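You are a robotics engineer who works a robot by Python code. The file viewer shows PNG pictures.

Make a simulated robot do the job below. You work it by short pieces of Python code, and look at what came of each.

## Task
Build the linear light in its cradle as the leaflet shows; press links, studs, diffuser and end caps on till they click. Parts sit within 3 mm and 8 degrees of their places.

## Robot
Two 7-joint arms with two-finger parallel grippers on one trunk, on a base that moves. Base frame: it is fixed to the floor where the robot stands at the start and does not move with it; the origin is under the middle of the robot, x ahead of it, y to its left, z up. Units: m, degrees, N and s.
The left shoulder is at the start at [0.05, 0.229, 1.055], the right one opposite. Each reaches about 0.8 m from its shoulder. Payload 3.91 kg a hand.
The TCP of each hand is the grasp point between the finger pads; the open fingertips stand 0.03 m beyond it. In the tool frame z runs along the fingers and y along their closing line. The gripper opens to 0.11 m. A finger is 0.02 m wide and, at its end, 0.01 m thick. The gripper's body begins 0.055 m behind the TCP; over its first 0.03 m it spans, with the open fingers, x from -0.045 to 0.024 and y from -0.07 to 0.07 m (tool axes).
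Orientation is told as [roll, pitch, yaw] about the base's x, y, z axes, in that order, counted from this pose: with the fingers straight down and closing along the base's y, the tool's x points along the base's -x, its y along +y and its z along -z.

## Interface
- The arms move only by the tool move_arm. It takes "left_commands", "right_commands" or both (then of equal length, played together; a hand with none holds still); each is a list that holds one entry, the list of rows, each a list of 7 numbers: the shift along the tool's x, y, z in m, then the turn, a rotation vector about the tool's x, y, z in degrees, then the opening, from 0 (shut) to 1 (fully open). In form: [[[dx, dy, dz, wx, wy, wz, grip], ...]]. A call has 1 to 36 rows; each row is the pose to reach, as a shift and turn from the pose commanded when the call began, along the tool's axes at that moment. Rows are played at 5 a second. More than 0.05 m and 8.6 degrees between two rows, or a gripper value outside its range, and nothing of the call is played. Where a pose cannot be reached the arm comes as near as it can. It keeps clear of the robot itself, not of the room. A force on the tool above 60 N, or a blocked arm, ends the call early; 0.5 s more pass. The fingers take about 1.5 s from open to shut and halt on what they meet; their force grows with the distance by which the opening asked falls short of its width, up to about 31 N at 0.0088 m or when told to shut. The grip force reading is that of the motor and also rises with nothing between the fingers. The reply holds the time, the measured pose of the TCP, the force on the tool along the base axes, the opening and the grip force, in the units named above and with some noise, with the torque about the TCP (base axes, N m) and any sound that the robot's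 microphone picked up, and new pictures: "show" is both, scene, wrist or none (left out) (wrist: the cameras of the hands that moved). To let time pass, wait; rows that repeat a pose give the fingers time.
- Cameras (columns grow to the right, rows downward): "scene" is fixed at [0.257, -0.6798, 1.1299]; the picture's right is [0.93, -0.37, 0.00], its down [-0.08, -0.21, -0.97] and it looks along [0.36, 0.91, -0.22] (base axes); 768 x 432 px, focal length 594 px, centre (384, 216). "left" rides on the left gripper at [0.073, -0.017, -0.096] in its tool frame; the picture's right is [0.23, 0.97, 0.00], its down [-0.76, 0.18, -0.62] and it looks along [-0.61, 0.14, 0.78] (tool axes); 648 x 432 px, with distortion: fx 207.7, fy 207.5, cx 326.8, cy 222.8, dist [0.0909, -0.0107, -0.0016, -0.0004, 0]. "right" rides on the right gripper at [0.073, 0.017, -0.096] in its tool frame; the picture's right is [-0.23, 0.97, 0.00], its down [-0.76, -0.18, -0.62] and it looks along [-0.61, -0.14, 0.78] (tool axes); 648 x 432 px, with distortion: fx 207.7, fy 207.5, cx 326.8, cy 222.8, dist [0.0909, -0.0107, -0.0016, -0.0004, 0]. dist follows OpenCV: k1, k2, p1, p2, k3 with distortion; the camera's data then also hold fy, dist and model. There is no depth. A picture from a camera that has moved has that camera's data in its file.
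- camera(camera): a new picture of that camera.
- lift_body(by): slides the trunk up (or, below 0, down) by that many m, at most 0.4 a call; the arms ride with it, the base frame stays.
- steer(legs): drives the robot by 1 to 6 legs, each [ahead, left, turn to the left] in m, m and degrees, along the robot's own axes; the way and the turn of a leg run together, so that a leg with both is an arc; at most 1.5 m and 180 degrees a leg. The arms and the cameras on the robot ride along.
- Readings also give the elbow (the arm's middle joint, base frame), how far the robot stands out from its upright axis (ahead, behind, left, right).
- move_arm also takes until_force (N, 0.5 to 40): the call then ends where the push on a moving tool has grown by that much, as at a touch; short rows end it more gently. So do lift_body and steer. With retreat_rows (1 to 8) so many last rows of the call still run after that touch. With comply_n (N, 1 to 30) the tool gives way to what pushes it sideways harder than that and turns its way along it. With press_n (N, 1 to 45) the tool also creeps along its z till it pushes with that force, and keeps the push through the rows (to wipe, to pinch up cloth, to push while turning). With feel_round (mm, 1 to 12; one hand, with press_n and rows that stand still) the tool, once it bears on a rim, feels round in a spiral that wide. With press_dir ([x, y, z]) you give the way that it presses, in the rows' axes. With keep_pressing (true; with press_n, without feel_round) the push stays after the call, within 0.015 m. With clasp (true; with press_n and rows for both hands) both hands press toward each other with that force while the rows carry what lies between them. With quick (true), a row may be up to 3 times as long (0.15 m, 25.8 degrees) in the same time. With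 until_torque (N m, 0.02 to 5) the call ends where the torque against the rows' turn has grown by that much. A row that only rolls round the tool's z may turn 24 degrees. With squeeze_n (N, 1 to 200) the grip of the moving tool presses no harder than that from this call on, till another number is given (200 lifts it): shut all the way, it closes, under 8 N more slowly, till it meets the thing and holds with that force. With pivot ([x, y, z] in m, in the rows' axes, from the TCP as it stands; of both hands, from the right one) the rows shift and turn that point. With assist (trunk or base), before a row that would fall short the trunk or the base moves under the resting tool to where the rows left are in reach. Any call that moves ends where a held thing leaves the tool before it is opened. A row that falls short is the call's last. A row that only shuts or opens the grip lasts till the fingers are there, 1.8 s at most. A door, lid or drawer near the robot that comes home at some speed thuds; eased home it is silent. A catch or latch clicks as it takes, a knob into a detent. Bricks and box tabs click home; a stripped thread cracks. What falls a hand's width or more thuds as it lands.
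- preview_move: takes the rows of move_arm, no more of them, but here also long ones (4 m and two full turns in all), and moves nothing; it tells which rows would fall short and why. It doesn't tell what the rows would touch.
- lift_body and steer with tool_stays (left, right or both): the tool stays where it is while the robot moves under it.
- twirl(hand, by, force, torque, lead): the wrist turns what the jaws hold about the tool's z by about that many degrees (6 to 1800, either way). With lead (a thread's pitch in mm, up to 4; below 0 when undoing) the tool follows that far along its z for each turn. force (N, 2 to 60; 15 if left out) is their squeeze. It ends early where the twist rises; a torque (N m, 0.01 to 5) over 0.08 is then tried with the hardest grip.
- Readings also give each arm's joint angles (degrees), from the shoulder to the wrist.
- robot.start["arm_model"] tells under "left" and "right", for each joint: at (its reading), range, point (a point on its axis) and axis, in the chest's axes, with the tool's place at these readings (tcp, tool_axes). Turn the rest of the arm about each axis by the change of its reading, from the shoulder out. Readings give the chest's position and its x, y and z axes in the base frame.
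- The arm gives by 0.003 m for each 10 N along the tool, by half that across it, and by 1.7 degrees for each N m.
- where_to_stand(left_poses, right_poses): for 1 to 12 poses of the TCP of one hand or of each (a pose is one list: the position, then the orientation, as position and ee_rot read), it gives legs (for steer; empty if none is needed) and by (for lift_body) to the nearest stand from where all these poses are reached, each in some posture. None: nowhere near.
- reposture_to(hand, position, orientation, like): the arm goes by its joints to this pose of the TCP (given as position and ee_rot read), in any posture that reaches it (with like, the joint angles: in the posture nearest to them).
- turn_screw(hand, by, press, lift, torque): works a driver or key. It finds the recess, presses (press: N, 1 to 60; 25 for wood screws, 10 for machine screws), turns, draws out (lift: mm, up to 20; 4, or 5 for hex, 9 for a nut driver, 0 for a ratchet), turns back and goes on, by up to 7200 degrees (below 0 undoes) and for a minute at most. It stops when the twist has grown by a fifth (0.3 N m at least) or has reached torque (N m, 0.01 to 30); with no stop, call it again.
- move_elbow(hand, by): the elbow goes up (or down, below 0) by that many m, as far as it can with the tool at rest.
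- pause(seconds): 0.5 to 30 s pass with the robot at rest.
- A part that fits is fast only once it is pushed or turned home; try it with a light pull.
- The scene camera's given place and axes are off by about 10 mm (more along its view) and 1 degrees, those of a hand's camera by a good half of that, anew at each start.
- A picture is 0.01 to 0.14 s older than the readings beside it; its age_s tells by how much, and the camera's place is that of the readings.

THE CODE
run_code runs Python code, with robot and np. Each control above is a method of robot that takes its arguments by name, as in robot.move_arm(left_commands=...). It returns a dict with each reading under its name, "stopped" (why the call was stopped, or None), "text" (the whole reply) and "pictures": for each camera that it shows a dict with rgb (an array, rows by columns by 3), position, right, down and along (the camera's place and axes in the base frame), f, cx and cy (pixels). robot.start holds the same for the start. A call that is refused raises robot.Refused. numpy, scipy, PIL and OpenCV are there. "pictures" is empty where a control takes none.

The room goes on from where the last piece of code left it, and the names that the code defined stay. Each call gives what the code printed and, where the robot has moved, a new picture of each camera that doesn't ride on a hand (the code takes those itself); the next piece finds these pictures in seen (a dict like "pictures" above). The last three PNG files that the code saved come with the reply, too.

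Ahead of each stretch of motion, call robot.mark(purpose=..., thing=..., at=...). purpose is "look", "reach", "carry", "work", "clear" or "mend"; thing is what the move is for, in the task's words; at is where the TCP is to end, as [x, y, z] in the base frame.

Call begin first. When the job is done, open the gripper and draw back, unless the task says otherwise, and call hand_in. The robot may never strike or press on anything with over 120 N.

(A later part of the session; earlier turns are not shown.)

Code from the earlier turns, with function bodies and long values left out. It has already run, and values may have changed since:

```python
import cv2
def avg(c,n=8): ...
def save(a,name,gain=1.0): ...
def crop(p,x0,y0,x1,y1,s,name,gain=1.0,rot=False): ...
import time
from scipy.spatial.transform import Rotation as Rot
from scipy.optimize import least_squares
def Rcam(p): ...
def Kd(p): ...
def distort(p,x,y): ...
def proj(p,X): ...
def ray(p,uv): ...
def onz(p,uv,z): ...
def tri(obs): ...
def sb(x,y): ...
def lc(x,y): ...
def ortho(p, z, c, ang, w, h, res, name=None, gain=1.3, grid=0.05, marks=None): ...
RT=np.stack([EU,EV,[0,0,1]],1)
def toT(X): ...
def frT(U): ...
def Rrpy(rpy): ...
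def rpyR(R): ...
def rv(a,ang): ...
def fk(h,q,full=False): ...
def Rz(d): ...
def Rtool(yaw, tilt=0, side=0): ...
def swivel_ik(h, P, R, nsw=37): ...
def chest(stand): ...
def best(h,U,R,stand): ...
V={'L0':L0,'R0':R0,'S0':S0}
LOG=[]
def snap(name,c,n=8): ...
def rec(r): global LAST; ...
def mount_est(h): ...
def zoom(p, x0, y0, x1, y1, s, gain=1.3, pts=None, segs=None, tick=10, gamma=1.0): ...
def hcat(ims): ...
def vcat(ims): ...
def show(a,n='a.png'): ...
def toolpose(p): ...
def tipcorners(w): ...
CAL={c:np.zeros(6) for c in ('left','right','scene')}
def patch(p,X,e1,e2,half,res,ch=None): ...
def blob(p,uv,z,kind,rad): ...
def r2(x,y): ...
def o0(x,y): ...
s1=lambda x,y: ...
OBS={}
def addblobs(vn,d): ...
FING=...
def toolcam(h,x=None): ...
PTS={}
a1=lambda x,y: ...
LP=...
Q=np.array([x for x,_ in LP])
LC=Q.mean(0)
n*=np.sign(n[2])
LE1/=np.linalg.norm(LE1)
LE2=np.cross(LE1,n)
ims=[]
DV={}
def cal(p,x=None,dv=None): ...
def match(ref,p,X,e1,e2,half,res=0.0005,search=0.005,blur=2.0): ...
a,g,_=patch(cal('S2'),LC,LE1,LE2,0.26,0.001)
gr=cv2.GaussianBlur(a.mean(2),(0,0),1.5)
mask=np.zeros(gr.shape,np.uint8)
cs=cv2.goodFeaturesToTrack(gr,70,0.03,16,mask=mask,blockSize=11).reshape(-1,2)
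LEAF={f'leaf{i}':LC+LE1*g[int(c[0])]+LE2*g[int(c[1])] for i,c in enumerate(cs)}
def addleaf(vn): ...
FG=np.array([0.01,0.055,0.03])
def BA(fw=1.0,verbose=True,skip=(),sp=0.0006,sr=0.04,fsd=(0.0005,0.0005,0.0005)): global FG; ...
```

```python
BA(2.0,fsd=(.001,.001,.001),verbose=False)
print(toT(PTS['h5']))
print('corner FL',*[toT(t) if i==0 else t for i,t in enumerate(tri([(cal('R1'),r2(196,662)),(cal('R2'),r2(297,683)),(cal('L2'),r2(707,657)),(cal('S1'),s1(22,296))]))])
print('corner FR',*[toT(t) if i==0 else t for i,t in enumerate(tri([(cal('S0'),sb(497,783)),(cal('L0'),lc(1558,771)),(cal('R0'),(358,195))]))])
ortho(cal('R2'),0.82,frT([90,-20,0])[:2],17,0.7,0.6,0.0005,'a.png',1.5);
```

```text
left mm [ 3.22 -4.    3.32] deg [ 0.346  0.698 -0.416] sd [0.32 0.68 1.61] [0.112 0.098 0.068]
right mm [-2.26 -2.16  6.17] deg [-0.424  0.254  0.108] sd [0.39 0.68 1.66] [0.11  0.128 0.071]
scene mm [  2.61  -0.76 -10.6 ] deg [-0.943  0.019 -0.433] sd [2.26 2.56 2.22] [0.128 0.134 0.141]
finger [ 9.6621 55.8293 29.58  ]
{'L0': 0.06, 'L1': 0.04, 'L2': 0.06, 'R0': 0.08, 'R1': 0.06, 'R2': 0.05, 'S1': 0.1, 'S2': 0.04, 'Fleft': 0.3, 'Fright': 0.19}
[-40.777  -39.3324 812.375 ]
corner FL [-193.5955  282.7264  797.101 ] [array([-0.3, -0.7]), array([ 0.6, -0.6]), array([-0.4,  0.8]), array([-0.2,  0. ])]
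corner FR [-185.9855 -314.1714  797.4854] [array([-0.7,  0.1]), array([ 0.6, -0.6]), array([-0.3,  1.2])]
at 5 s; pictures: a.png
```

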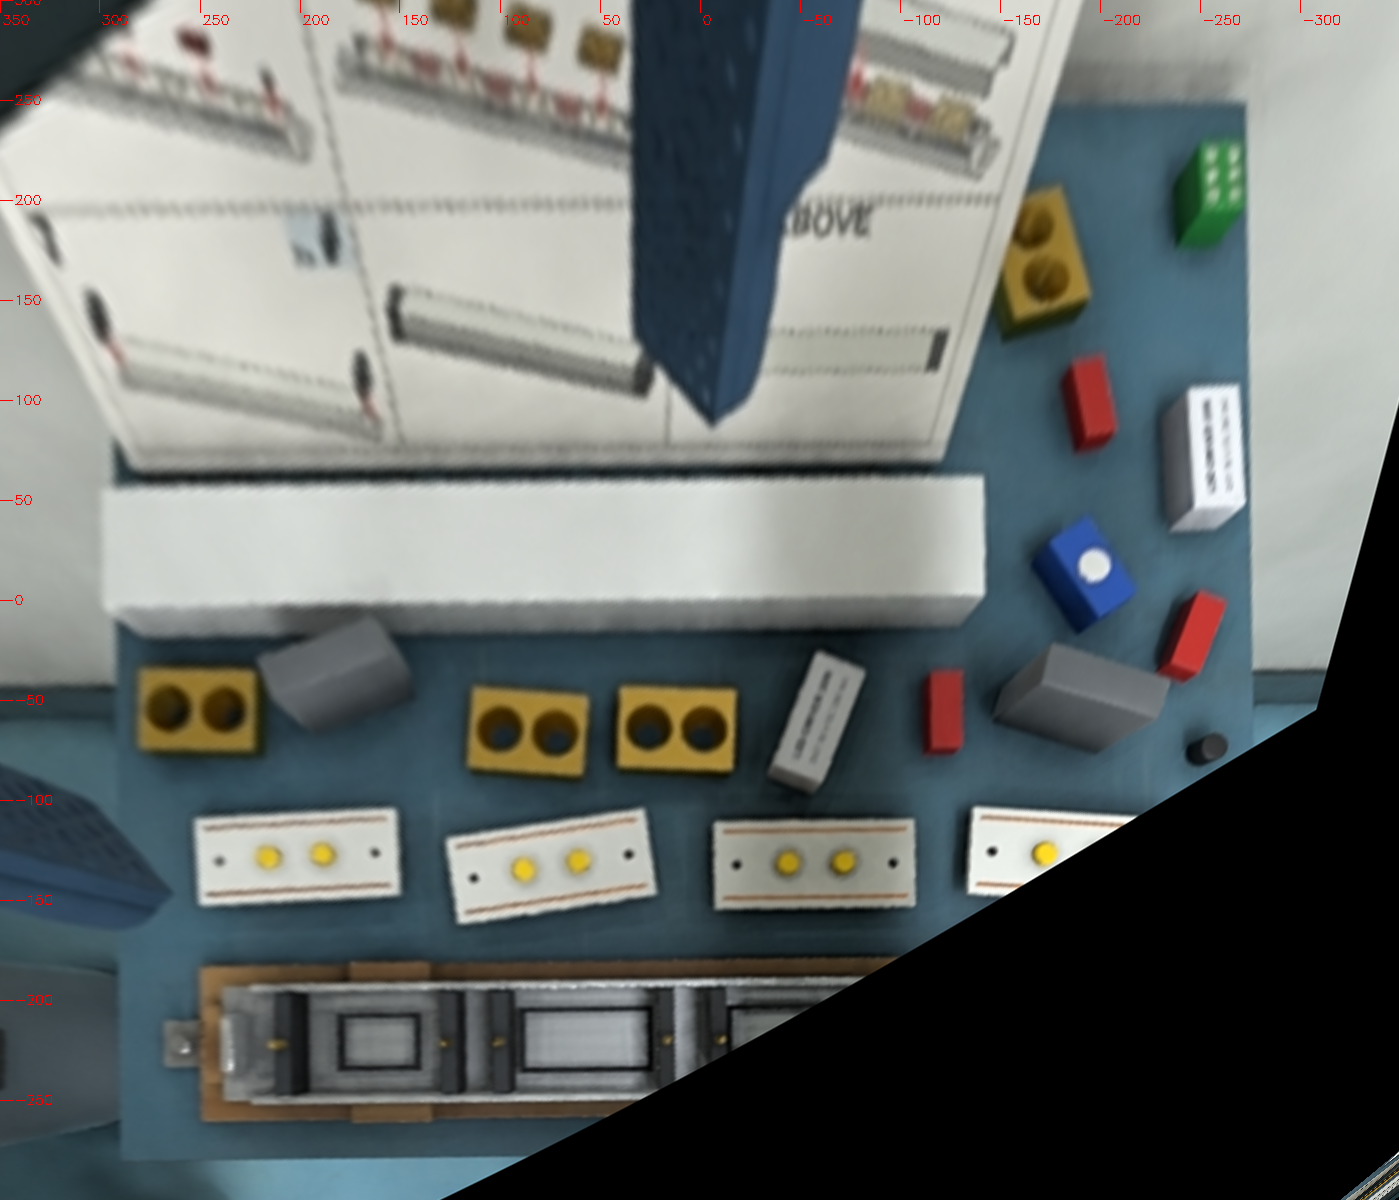

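```python
from scipy.ndimage import map_coordinates
for v in V:
    if V[v]['cam']!='scene': V[v].setdefault('open',0.11)
def box_edges(c,R,d,which='all'):
    # centre c, axes R (cols), full sizes d -> list of (A,B,n1,n2)
    E=[]; h=np.array(d)/2
    for ax in range(3):
        i,j=[k for k in range(3) if k!=ax]
        for si in (-1,1):
            for sj in (-1,1):
                top=(j==2 and sj==1); bot=(j==2 and sj==-1)
                if which=='top' and not top: continue
                if which=='nobot' and bot: continue
                m=c+R[:,i]*si*h[i]+R[:,j]*sj*h[j]
                E.append((m-R[:,ax]*h[ax],m+R[:,ax]*h[ax],R[:,i]*si,R[:,j]*sj))
    return E
def tbox(u,v,yaw,L,W,z0,z1): return frT([u,v,(z0+z1)/2]),Rz(17+yaw),np.array([L,W,z1-z0])/1000
def hand_boxes(p):
    if p['cam']=='scene': return []
    tc=toolcam(p['cam']); Rt=Rcam(p)@Rcam(tc).T; P=p['position']-Rt@tc['position']; w=p.get('open',0.11)/2
    B=[(P+Rt@[-.01,0,-.075],Rt,np.array([.072,.16,.046]))]
    for s in (-1,1):
        B.append((P+Rt@[0,s*(w+.0055),-.012],Rt,np.array([.0215,.0115,.085])))
        B.append((P+Rt@[0,s*(w+.011),-.03],Rt,np.array([.023,.022,.06])))
        B.append((P+Rt@[0,s*(w+.011),-.052],Rt,np.array([.03,.034,.014])))
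    return B
def occluded(o,X,boxes,eps=0.0008):
    occ=np.zeros(len(X),bool); D=X-o; Ln=np.linalg.norm(D,axis=1)
    for c,R,d in boxes:
        oo=(o-c)@R; dd=D@R; dd=np.where(np.abs(dd)<1e-9,1e-9,dd)
        t1=(-d/2-oo)/dd; t2=(d/2-oo)/dd; a=np.minimum(t1,t2).max(1); b=np.maximum(t1,t2).min(1)
        occ|=(np.minimum(b,1)-np.maximum(a,0))*Ln>eps
    return occ
def samples(p,E,occl,step=1.5,margin=1.5):
    idx=[];ts=[]; H,W=p['rgb'].shape[:2]
    for k,(A,B,n1,n2) in enumerate(E):
        m=(A+B)/2; vd=p['position']-m; vd=vd/np.linalg.norm(vd)
        if n1 is not None:
            f1,f2=n1@vd,n2@vd
            if max(f1,f2)<0.06: continue
        t=np.linspace(0,1,9); X=A+t[:,None]*(B-A); dn=(X-p['position']); ok=(dn@p['along'])>0.4*np.linalg.norm(dn,axis=1)
        if not ok.any(): continue
        q=proj(p,X[ok]); ln=np.linalg.norm(np.diff(q,axis=0),axis=1).sum()*8/max(ok.sum()-1,1)
        if ln<2*margin+0.5: continue
        t=np.linspace(margin/ln,1-margin/ln,min(60,max(1,int((ln-2*margin)/step)+1))); idx+=[k]*len(t); ts+=list(t)
    idx=np.array(idx,int);ts=np.array(ts)
    if len(idx)==0: return idx,ts
    A=np.array([e[0] for e in E])[idx];B=np.array([e[1] for e in E])[idx]; X=A+ts[:,None]*(B-A)
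    q=proj(p,X); dn=X-p['position']
    ok=((dn@p['along'])>0.4*np.linalg.norm(dn,axis=1))&(q[:,0]>4)&(q[:,1]>4)&(q[:,0]<W-5)&(q[:,1]<H-5)&~occluded(p['position'],X,list(occl)+hand_boxes(p))
    return idx[ok],ts[ok]
def epts(E,idx,ts):
    A=np.array([e[0] for e in E])[idx];B=np.array([e[1] for e in E])[idx]; return A+ts[:,None]*(B-A),(B-A)/np.linalg.norm(B-A,axis=1,keepdims=True)
def findedge(p,X,D,rad,minc=4):
    q=proj(p,X); t=proj(p,X+D*1e-4)-q; t/=np.linalg.norm(t,axis=1,keepdims=True); n=np.c_[-t[:,1],t[:,0]]
    s=np.arange(-rad-.75,rad+.76,0.125)
    im=p['rgb'].astype(np.float32); pr=0
    for o in (-.7,0,.7):
        G=(q[:,None]+s[None,:,None]*n[:,None]+o*t[:,None]).astype(np.float32); pr=pr+cv2.remap(im,G[...,0],G[...,1],cv2.INTER_CUBIC)/3
    g=np.linalg.norm(pr[:,8:]-pr[:,:-8],axis=2); s=s[4:-4]
    pk=np.zeros_like(g,bool); pk[:,1:-1]=(g[:,1:-1]>=g[:,:-2])&(g[:,1:-1]>g[:,2:])
    sc=np.sqrt(g)*pk*np.exp(-s**2/(2*(rad*.7)**2)); j=np.clip(sc.argmax(1),2,len(s)-3); r=np.arange(len(j))
    a,b,c=g[r,j-2],g[r,j],g[r,j+2]; d=np.clip(0.5*(a-c)/np.minimum(a-2*b+c,-1e-6),-1,1)*.25
    w=np.where((sc.max(1)>0)&(b>minc),np.minimum(1,b/25),0)
    return q+(s[j]+d)[:,None]*n,n,w
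def fit(model,x0,free,views,rads=(3,2,1.2,1),prior=None,occl=(),camfree=False,verbose=True):
    # model(x)->(edges,boxes); x dict
    x=dict(x0); ps=[cal(v) if isinstance(v,str) else v for v in views]
    for rad in rads:
        E,Bx=model(x); M=[]
        for p in ps:
            idx,ts=samples(p,E,list(Bx)+list(occl))
            if len(idx)==0: continue
            X,D=epts(E,idx,ts); q,n,w=findedge(p,X,D,rad); M.append((p,idx,ts,q,n,w))
        def res(y):
            xx=dict(x); xx.update(zip(free,y)); E,_=model(xx); out=[]
            for p,idx,ts,q,n,w in M: out.append(w*((proj(p,epts(E,idx,ts)[0])-q)*n).sum(1))
            out=np.concatenate(out); c=0.25*rad; out=np.sign(out)*c*np.sqrt(np.log1p((out/c)**2))/0.3
            return np.r_[out,[(xx[k]-x0[k])/(prior or {}).get(k,10) for k in free]]
        s=least_squares(res,[x[k] for k in free],diff_step=None,x_scale=1.0,max_nfev=20); x.update(zip(free,s.x))
    sd=np.sqrt(np.diag(np.linalg.inv(s.jac.T@s.jac)))
    if verbose: print({k:f'{x[k]:.2f}~{e:.2f}' for k,e in zip(free,sd)},'n',len(s.fun),'rms',round(float(np.sqrt((s.fun**2).mean()))*.3,2))
    return x
def draw(p,E,boxes=(),size=420,pad=8,gain=1.5,gamma=0.8,rot=True,win=None):
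    if isinstance(p,str): p=cal(p)
    idx,ts=samples(p,E,boxes,step=1.0,margin=0.1)
    if len(idx)==0: return np.zeros((10,10,3),np.uint8)
    q=proj(p,epts(E,idx,ts)[0]); lo=np.floor(q.min(0)-pad);hi=np.ceil(q.max(0)+pad)
    if win is not None: lo=np.array(win[:2]);hi=np.array(win[2:])
    s=size/(hi-lo).max(); a=zoom(p,lo[0],lo[1],hi[0],hi[1],s,gain,tick=0,gamma=gamma)
    for k in q: cv2.circle(a,(int((k[0]-lo[0])*s*16),int((k[1]-lo[1])*s*16)),12,(255,0,255),-1,cv2.LINE_AA,4)
    return a[::-1,::-1] if rot and p['cam']!='scene' else a
def mbox(x):
    b=tbox(x['u'],x['v'],x['yaw'],x['L'],x['W'],x['z0'],x['z0']+x['H']); return box_edges(*b,which=x.get('which','all')),[b]
def from_ortho(corners,H,z0=799,view='R2',zo=820):
    Pp=cal(view); U=np.array([[90+(600-y)/2,-20+(700-x)/2,zo] for x,y in corners]); T=toT(onz(Pp,proj(Pp,frT(U)),(z0+H)/1000))[:,:2]
    a=(T[1]-T[0]+T[2]-T[3])/2;b=(T[3]-T[0]+T[2]-T[1])/2
    return dict(u=T[:,0].mean(),v=T[:,1].mean(),yaw=np.degrees(np.arctan2(a[1],a[0])),L=np.linalg.norm(a),W=np.linalg.norm(b),z0=z0,H=H)
PT={}
PT['term']=from_ortho([(1200,210),(1202,140),(1242,140),(1244,207)],19)
PT['drvA']=from_ortho([(772,765),(820,650),(865,668),(817,785)],20)
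PT['drvB']=from_ortho([(1195,503),(1189,386),(1240,384),(1246,500)],20)
PT['sens']=from_ortho([(1100,618),(1050,543),(1090,516),(1136,590)],22)
ims=[]
for k in PT:
    vs=['R1','R2','S2']+(['L0'] if k!='term' else [])
    print(k,end=' ');PT[k]=fit(mbox,PT[k],['u','v','yaw','L','W','z0','H'],vs); ims.append(hcat([draw(v,*mbox(PT[k]),size=300) for v in vs]))
show(vcat(ims))
```

```text
term {'u': '300.76~0.16', 'v': '-280.30~0.09', 'yaw': '2.34~0.34', 'L': '33.11~0.28', 'W': '21.05~0.15', 'z0': '802.13~0.14', 'H': '19.07~0.15'} n 212 rms 0.18
drvA {'u': '31.56~0.07', 'v': '-79.76~0.05', 'yaw': '-21.30~0.12', 'L': '60.32~0.12', 'W': '26.65~0.08', 'z0': '801.63~0.15', 'H': '18.65~0.16'} n 340 rms 0.14
drvB {'u': '166.35~0.08', 'v': '-277.62~0.06', 'yaw': '3.26~0.12', 'L': '59.89~0.14', 'W': '25.71~0.09', 'z0': '802.22~0.09', 'H': '18.65~0.10'} n 375 rms 0.15
sens {'u': '106.74~0.10', 'v': '-216.70~0.09', 'yaw': '33.49~0.19', 'L': '45.38~0.16', 'W': '23.92~0.13', 'z0': '801.60~0.13', 'H': '18.78~0.11'} n 389 rms 0.13
at 5 s; pictures: a.png
```

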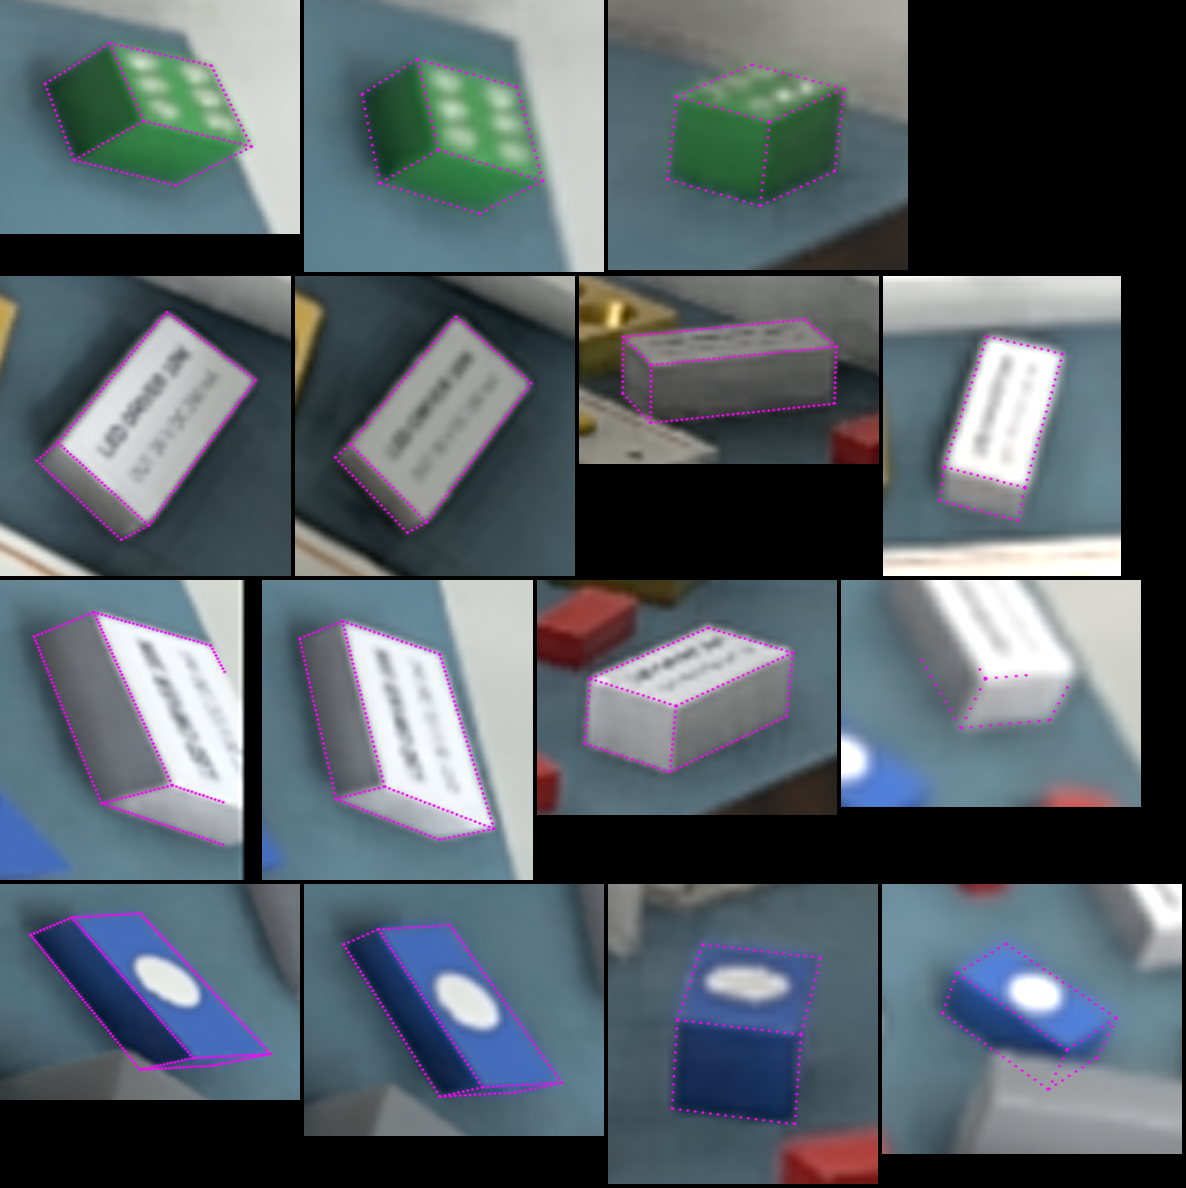

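```python
a=ortho(cal('R1'),0.812,frT([-130,90,0])[:2],17,0.36,0.10,0.00024,None,1.8,grid=0.02)
b=ortho(cal('R2'),0.812,frT([-130,90,0])[:2],17,0.36,0.10,0.00024,None,1.8,grid=0.02)
c=ortho(cal('L1'),0.812,frT([-130,90,0])[:2],17,0.36,0.10,0.00024,None,1.8,grid=0.02)
show(vcat([a,b,c]))
a=ortho(cal('L0'),0.812,frT([-130,-15,0])[:2],17,0.54,0.10,0.00035,None,1.4,grid=0.02)
b=ortho(cal('R0'),0.812,frT([-130,-15,0])[:2],17,0.54,0.12,0.00035,None,1.4,grid=0.02)
show(vcat([a,b,zoom(V['S2'],220,235,460,375,6,2.2,gamma=0.7)]),'b.png')
```

```text
at 5 s; pictures: a.png, b.png
```

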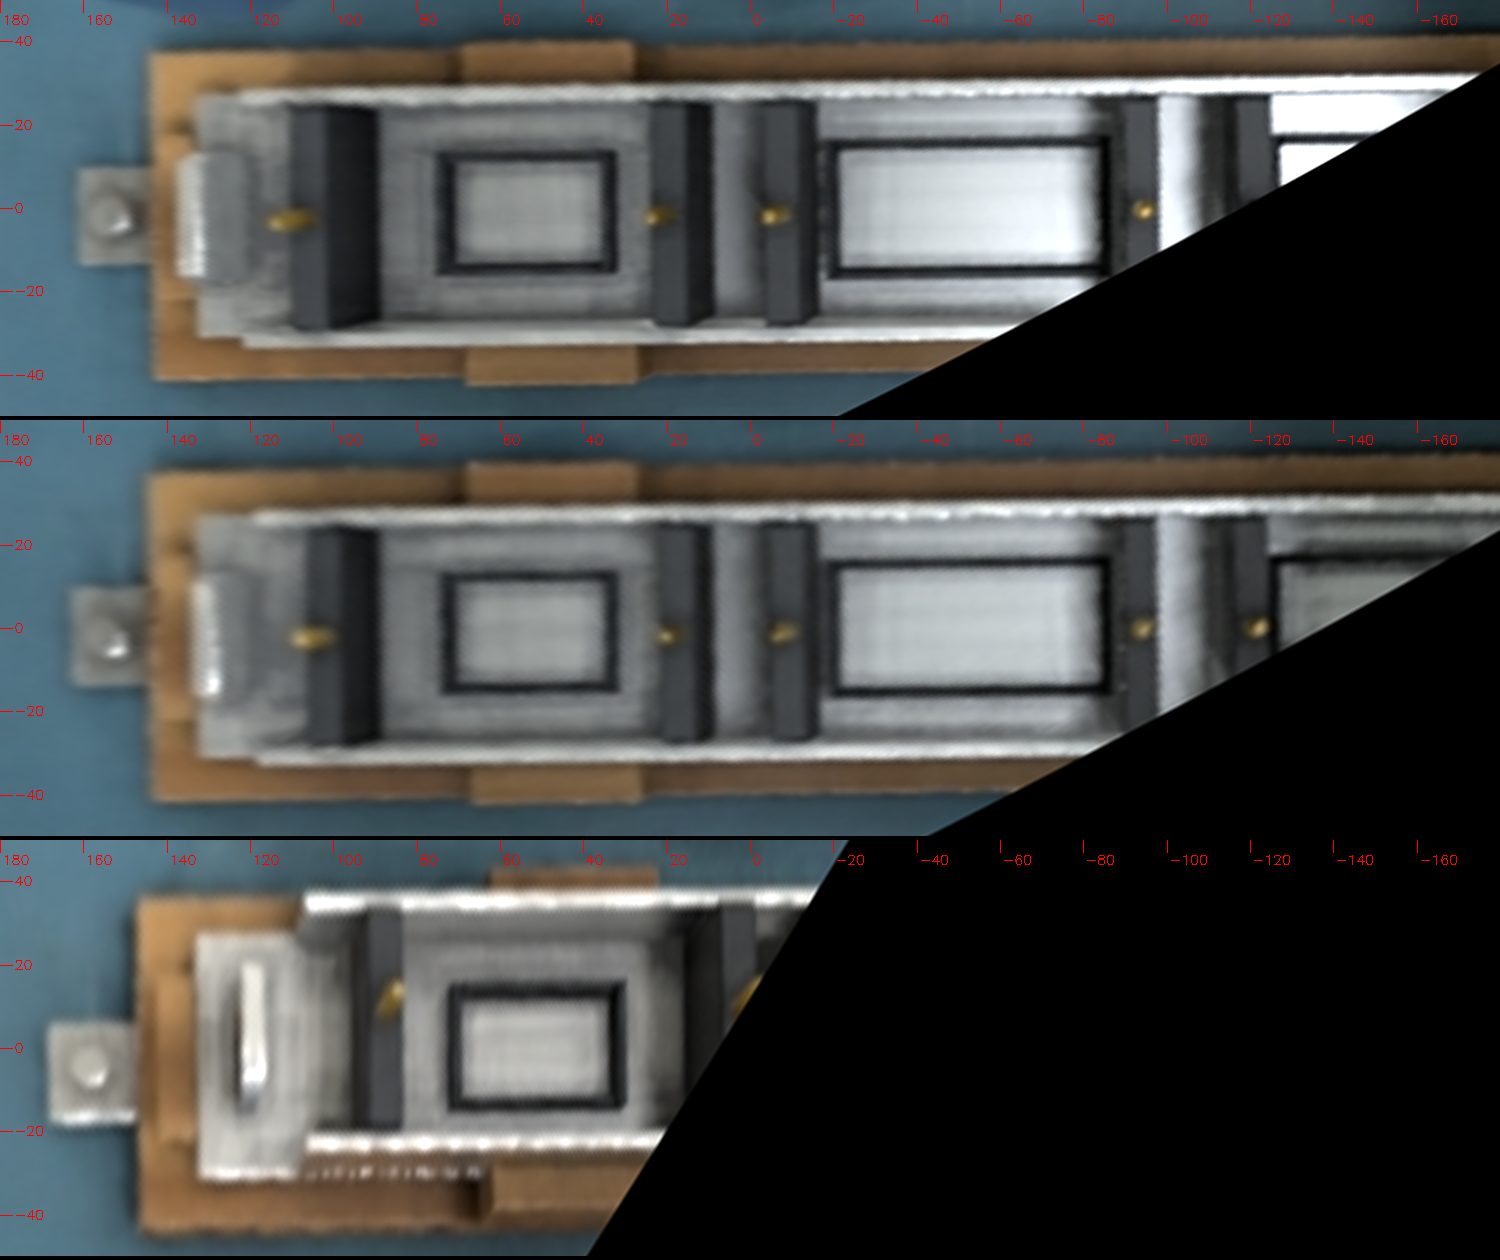

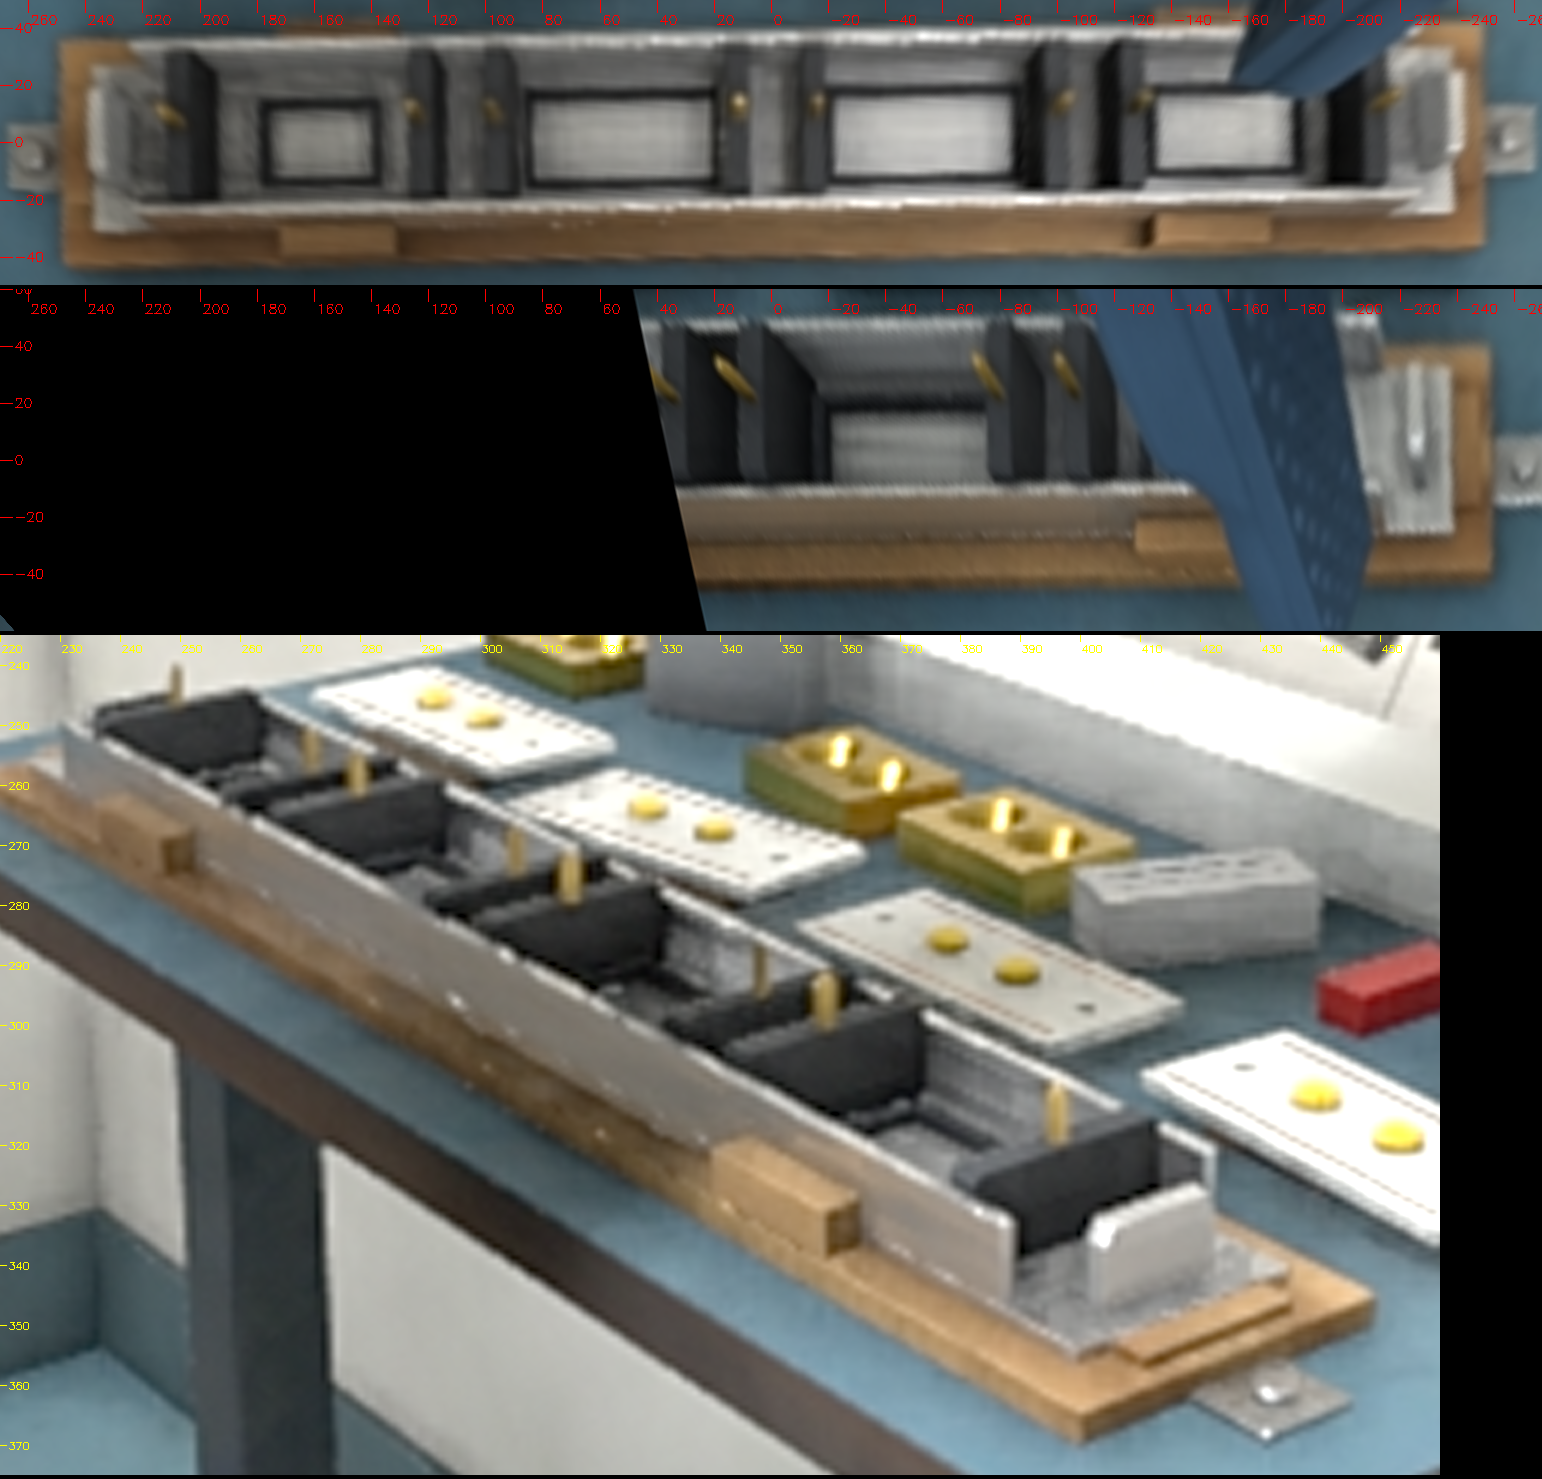

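```python
HS=dict(u=-129.5,v=-11.5,yaw=0.7,pitch=104,hs=40,rt=8,rw=50,rz=834,fz=812.5,ww=56,wt=2.5,wz=832,wl=418,fl=466,tb=222,tw=30,tt=4,tz=829,cl=490,cw=78,cz=810,ft=2.5,fh=4,
        p0L=36,p0W=24,p1L=62,p1W=28,p3L=47.5,p3W=26,pz=846)
def Hpt(a,b,z,x=None):
    x=x or HS; return frT([x['u'],x['v'],0])+Rz(17+x['yaw'])@np.array([a,b,z])/1000
def toH(X,x=None):
    x=x or HS; return (np.asarray(X)-frT([x['u'],x['v'],0]))@Rz(17+x['yaw'])*1000
def hbox(x,a,b,A,B,z0,z1): return Hpt(a,b,(z0+z1)/2,x),Rz(17+x['yaw']),np.array([A,B,z1-z0])/1000
def bay(i,x=None): return (1.5-i)*(x or HS)['pitch']
HOPT=dict(pockets=[0,1,2,3],extra=[])
def mhouse(x):
    E=[];B=[]
    for i in range(4):
        for s in (1,-1):
            b=hbox(x,0,bay(i,x)+s*x['hs'],x['rw'],x['rt'],x['fz'],x['rz']); B.append(b); E+=[e for k,e in enumerate(box_edges(*b,which='top')) if k<2]
        if i in HOPT['pockets']:
            k='p%d'%(1 if i==2 else i); Lp,Wp=x[k+'L'],x[k+'W']; t=x['ft']; z0,z1=x['fz'],x['fz']+x['fh']
            for s in (1,-1):
                for b,ax in ((hbox(x,s*(Wp+t)/2,bay(i,x),t,Lp+2*t,z0,z1),1),(hbox(x,0,bay(i,x)+s*(Lp+t)/2,Wp+2*t,t,z0,z1),0)):
                    B.append(b); E+=[e+('sil',) for e in box_edges(*b)[4*ax:4*ax+4]]
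    for s in (1,-1):
        b=hbox(x,s*(x['ww']-x['wt'])/2,0,x['wt'],x['wl'],x['fz'],x['wz']); B.append(b); E+=box_edges(*b,which='top')[2:]
        b=hbox(x,0,s*x['tb'],x['tw'],x['tt'],x['fz'],x['tz']); B.append(b)
        B.append(hbox(x,s*33.5,156,10,40,x['cz'],821));B.append(hbox(x,s*33.5,-156,10,40,x['cz'],821))
    b=hbox(x,0,0,x['ww'],x['fl'],x['cz'],x['fz']); B.append(b); E+=box_edges(*b,which='top')[:2]
    b=hbox(x,0,0,x['cw'],x['cl'],802,x['cz']); B.append(b); E+=box_edges(*b,which='top')
    return E,B+HOPT['extra']
_samples=samples
def samples(p,E,occl,step=1.5,margin=1.5):
    E2=[]
    for e in E:
        if len(e)==5:
            vd=p['position']-(e[0]+e[1])/2
            if (e[2]@vd)*(e[3]@vd)>0: E2.append((e[0],e[0]+1e-7,e[2],e[3])); continue
        E2.append(e[:4])
    return _samples(p,E2,occl,step,margin)
vs=['R1','R2','L1','L2','L0','R0','S2']
t=time.time()
HS=fit(mhouse,HS,['u','v','yaw','rz','wz','cz','cl','cw','ww','pitch'],vs,rads=(2,1.5))
HS=fit(mhouse,HS,['u','v','yaw','rz','wz','cz','cl','cw','ww','pitch','hs','rt','fz','wt','fl','ft','fh','p0L','p0W','p1L','p1W','p3L','p3W'],vs,rads=(1.2,1,.8),prior=dict(fh=1,ft=1,wt=1,fz=1))
print(time.time()-t)
show(hcat([draw('R1',*mhouse(HS),size=800,pad=2),draw('L1',*mhouse(HS),size=700,pad=2)]))
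show(vcat([draw('L0',*mhouse(HS),size=1500,pad=2),draw('S2',*mhouse(HS),size=1400,pad=2,gain=2)]),'b.png')
```

```text
{'u': '-129.00~0.01', 'v': '-11.15~0.02', 'yaw': '0.75~0.01', 'rz': '833.97~0.05', 'wz': '830.69~0.05', 'cz': '807.91~0.06', 'cl': '495.59~0.10', 'cw': '80.05~0.06', 'ww': '57.68~0.04', 'pitch': '102.31~0.02'} n 4932 rms 0.27
{'u': '-129.02~0.02', 'v': '-11.19~0.03', 'yaw': '0.73~0.01', 'rz': '834.68~0.05', 'wz': '830.00~0.05', 'cz': '807.95~0.07', 'cl': '495.63~0.12', 'cw': '80.07~0.07', 'ww': '58.51~0.05', 'pitch': '102.27~0.02', 'hs': '39.92~0.02', 'rt': '8.00~0.05', 'fz': '812.72~0.08', 'wt': '3.55~0.04', 'fl': '467.52~0.14', 'ft': '2.62~0.04', 'fh': '3.78~0.12', 'p0L': '36.20~0.07', 'p0W': '24.11~0.07', 'p1L': '61.75~0.13', 'p1W': '28.11~0.06', 'p3L': '49.88~0.37', 'p3W': '26.01~0.18'} n 4917 rms 0.15
6.411768198013306
at 5 s; pictures: a.png, b.png
```

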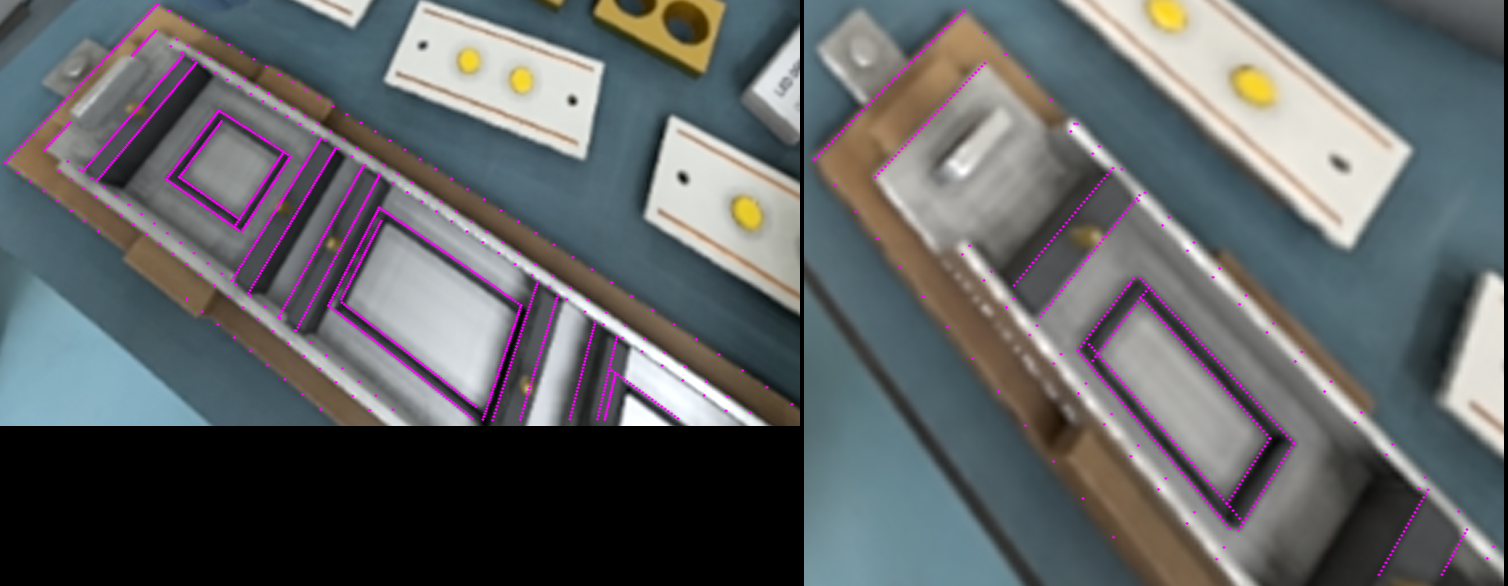

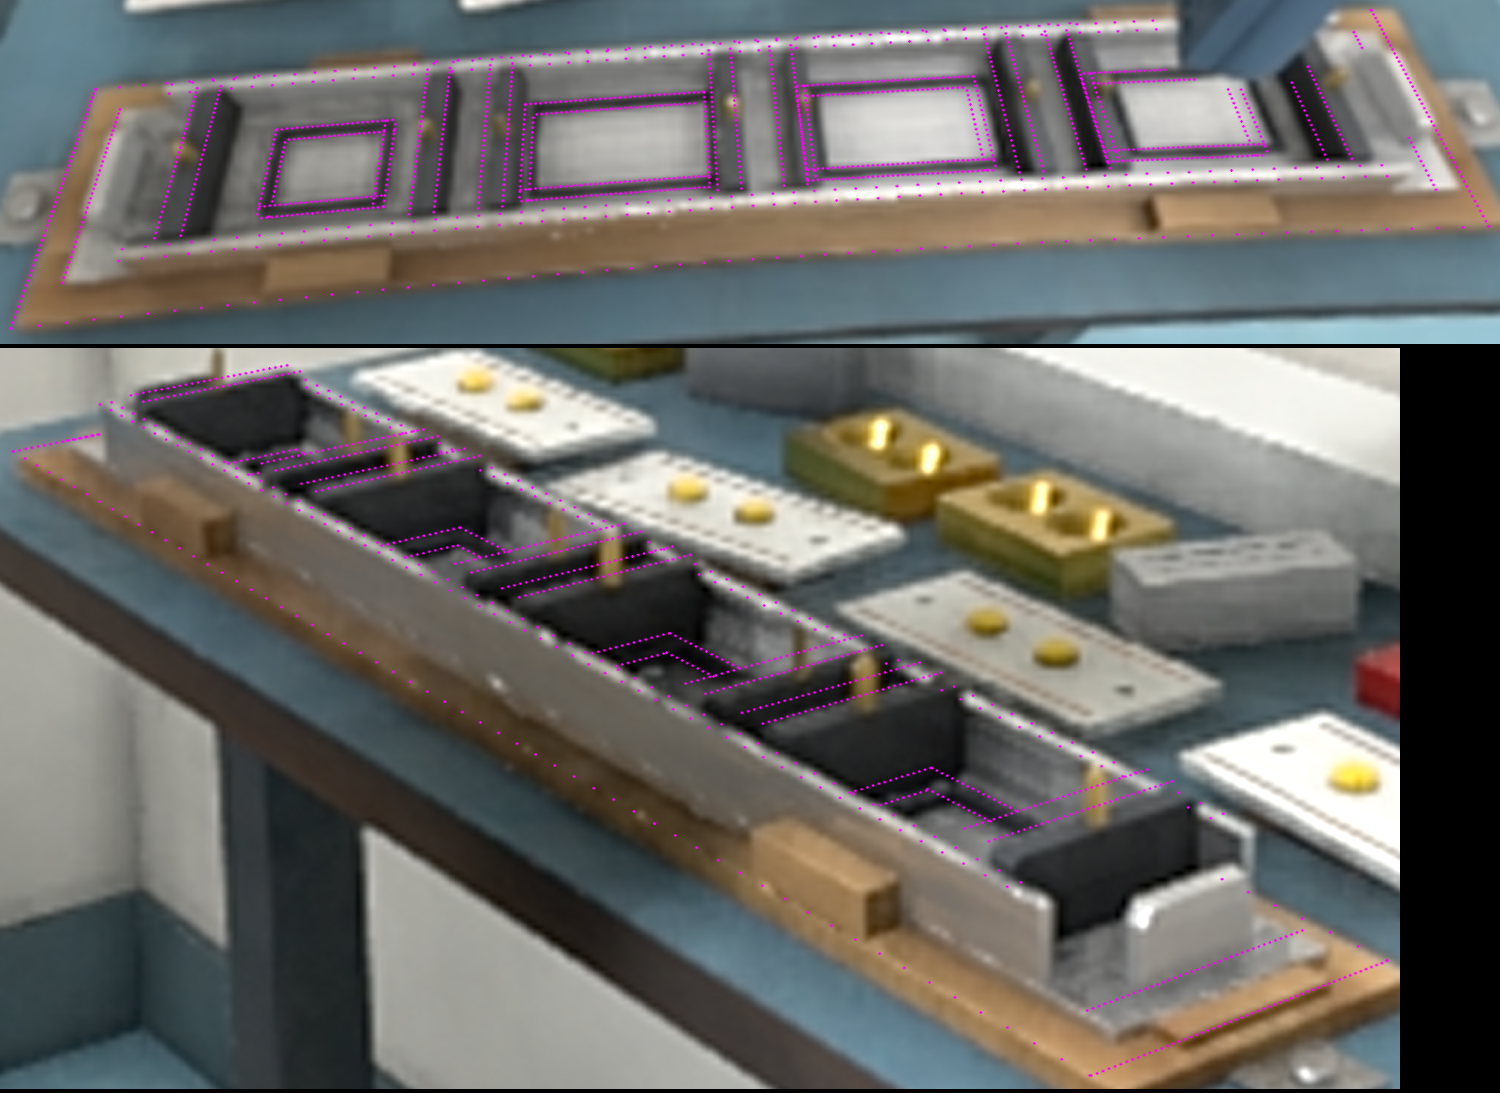

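```python
HS.update(v=-15,pitch=105,fl=474,cl=503,p3L=47.5,wl=424,tb=226,wt=3,ww=58,rz=833,fz=812)
HS=fit(mhouse,HS,['u','v','yaw','rz','wz','cz','cl','cw','ww','pitch'],vs,rads=(2,1.5))
HS=fit(mhouse,HS,['u','v','yaw','rz','wz','cz','cl','cw','ww','pitch','hs','rt','fz','wt','fl','ft','fh','p0L','p0W','p1L','p1W','p3L','p3W'],vs,rads=(1.2,1,.8),prior=dict(fh=1,ft=1,wt=1,fz=1))
show(vcat([draw('L0',*mhouse(HS),size=1500,pad=2),draw('S2',*mhouse(HS),size=1400,pad=2,gain=2)]),'b.png')
```

```text
{'u': '-128.90~0.01', 'v': '-15.18~0.01', 'yaw': '0.75~0.01', 'rz': '834.40~0.03', 'wz': '830.03~0.04', 'cz': '807.48~0.05', 'cl': '504.16~0.09', 'cw': '80.15~0.06', 'ww': '58.12~0.03', 'pitch': '104.96~0.01'} n 4824 rms 0.24
{'u': '-128.94~0.02', 'v': '-15.25~0.02', 'yaw': '0.74~0.01', 'rz': '834.46~0.04', 'wz': '829.97~0.05', 'cz': '807.53~0.06', 'cl': '504.20~0.10', 'cw': '80.19~0.07', 'ww': '58.52~0.05', 'pitch': '104.96~0.02', 'hs': '39.96~0.02', 'rt': '7.64~0.04', 'fz': '812.51~0.06', 'wt': '3.56~0.04', 'fl': '475.65~0.11', 'ft': '2.56~0.03', 'fh': '4.05~0.10', 'p0L': '36.26~0.07', 'p0W': '24.21~0.07', 'p1L': '62.17~0.07', 'p1W': '28.20~0.06', 'p3L': '48.53~0.26', 'p3W': '25.97~0.17'} n 4869 rms 0.16
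at 5 s; pictures: b.png
```

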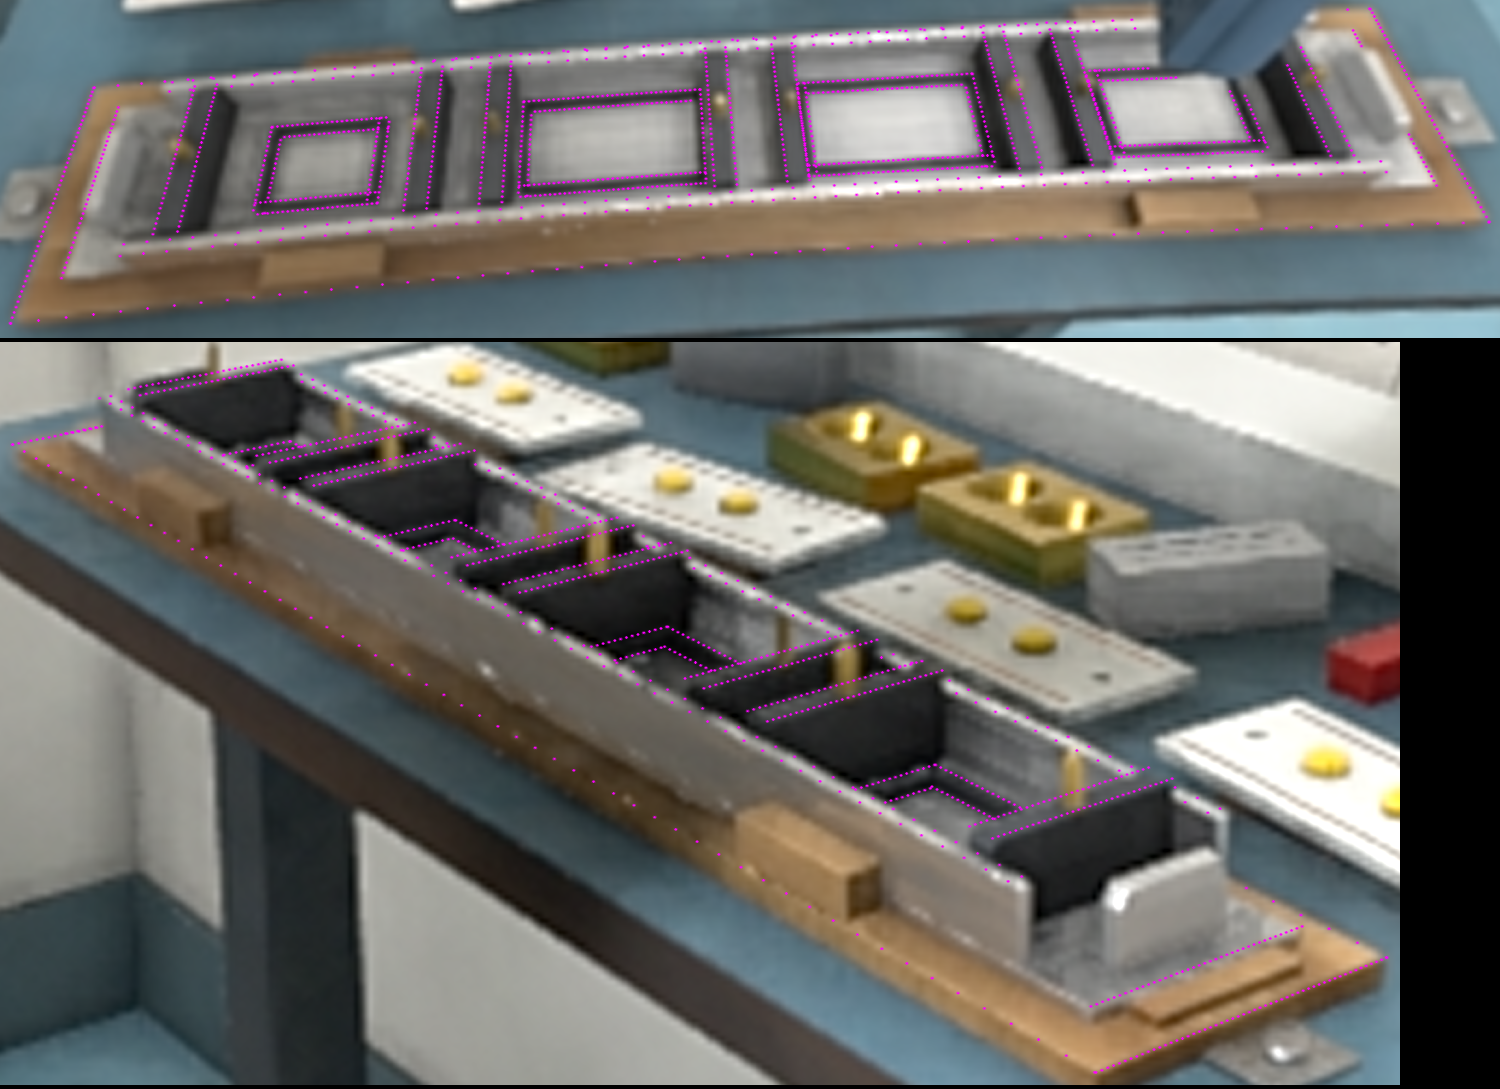

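```python
from scipy.spatial.transform import Slerp
from scipy.ndimage import gaussian_filter1d
CUR={}; GRIP={'left':1.0,'right':1.0}
def measure(h):
    r,c=LOG[-1]; p=dict(c[h]); p['cam']=h; P1,R1=toolpose(p)
    P2=np.array(r[h+'_position']);R2=Rrpy(r[h+'_ee_rot'])
    return (P1+P2)/2,Rot.from_matrix([R1,R1,R2]).mean().as_matrix()
def upd():
    for h in ('left','right'): CUR[h]=measure(h)
upd()
def plan(h,wps,vmax=0.042,wmax=8.0,smooth=0.7,n=None,hold=0):
    # wps: list of (P,R,grip); returns rows on a rounded path with eased ends
    P0,R0=CUR[h]; W=[(P0,R0,GRIP[h])]
    for P,R,g in wps: W.append((np.array(P,float),W[-1][1] if R is None else R,W[-1][2] if g is None else g))
    D=[];L=[0]
    for a,b in zip(W[:-1],W[1:]):
        ang=np.degrees(Rot.from_matrix(a[1].T@b[1]).magnitude()); L.append(L[-1]+max(np.linalg.norm(b[0]-a[0])/vmax,ang/wmax,abs(b[2]-a[2])/0.14,1e-3))
    L=np.array(L); s=np.linspace(0,L[-1],600); ds=s[1]
    X=np.c_[np.array([np.interp(s,L,[w[0][k] for w in W]) for k in range(3)]).T,Slerp(L,Rot.from_matrix([R0.T@w[1] for w in W]))(s).as_rotvec(),np.interp(s,L,[w[2] for w in W])]
    if len(W)>2 and smooth:
        k=min(599,int(4*smooth/ds)); Xp=np.vstack([2*X[0]-X[k:0:-1],X,2*X[-1]-X[-2:-k-2:-1]]); X=gaussian_filter1d(Xp,min(smooth/ds,k/4),axis=0)[k:k+600]
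    e=min(1.5,L[-1]/2+0.01); N=n or max(2,int(np.ceil(L[-1]+e)))
    tt=np.linspace(0,N,2001); vel=np.minimum(1,np.minimum(tt,N-tt)/e+1e-6); pos=np.r_[0,np.cumsum((vel[1:]+vel[:-1])/2)]; pos/=pos[-1]
    ss=np.interp(np.arange(1,N+1),tt,pos)*L[-1]
    Y=np.array([np.interp(ss,s,X[:,k]) for k in range(7)]).T
    rows=np.c_[(Y[:,:3]-P0)@R0,np.degrees(Y[:,3:6]),np.clip(Y[:,6],0,1)]
    rows[-1]=np.r_[(W[-1][0]-P0)@R0,Rot.from_matrix(R0.T@W[-1][1]).as_rotvec(degrees=True),W[-1][2]]
    return [[float(v) for v in r] for r in rows]+[[float(v) for v in rows[-1]]]*hold
def brief(r,h):
    P,R=CUR[h]; e=rpyR(Rz(-17)@R)
    print(f"t={r['t']} stop={r['stopped']} {h} T={toT(P).round(1)} rpy={e.round(2)} F={r[h+'_wrist_force']} tq={r[h+'_torque']} open={r[h+'_opening']} gf={r[h+'_grip_force']} q={r[h+'_joint angles']}")
    known=('t:','left_position','left_ee_rot','left_wrist_force:','left_torque','left_opening','left_grip_force','left_joint','left_elbow','right_position','right_ee_rot','right_wrist_force:','right_torque','right_opening','right_grip_force','right_joint','right_elbow','trunk travel','robot x','stands out','chest ')
    for l in r['text'].split('\n'):
        if not l.startswith(known): print('   |',l)
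def run(h,rows,**kw):
    r=rec(robot.move_arm(**{h+'_commands':[rows]},**kw)); GRIP[h]=rows[-1][6]; upd(); brief(r,h); return r
def go(h,wps,vmax=0.042,wmax=8.0,smooth=0.7,hold=0,n=None,check=True,**kw):
    rows=plan(h,wps,vmax,wmax,smooth,n,hold)
    return run(h,rows,**kw)
def pv(h,wps,**kw):
    rows=plan(h,wps,**kw); r=robot.preview_move(**{h+'_commands':[rows]}); print(len(rows),r['text']); return r
def snap(name,c,n=6):
    p=avg(c,n); p['cam']=c; V[name]=p
    if c!='scene': p['open']=LAST[c+'_opening']; p['reading']=(np.array(LAST[c+'_position']),Rrpy(LAST[c+'_ee_rot']))
    return p
def G(w): return w/110.
x=PT['term']; Rg=Rtool(x['yaw'])
wp=[(frT([120,-235,985]),Rtool(15),G(70)),(frT([x['u']-25,x['v'],915]),Rg,G(44)),(frT([x['u'],x['v'],880]),Rg,G(44))]
r=pv('right',wp); print({k:v for k,v in r.items() if k!='text'})
pv('right',wp+[(frT([x['u'],x['v'],841]),Rg,G(44))]);
```

```text
16 every row is in reach
{'stopped': None, 'every row is in reach': '', 'pictures': {}}
17 right hand would fall short: row 17 (row 17: joint 7 at its end (1 is at the shoulder); short by 0.014 m and 0.0 degrees; another posture of the arm reaches the last pose; with assist the robot looks for a place from which the rows are in reach)
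at 5 s; pictures: scene
```

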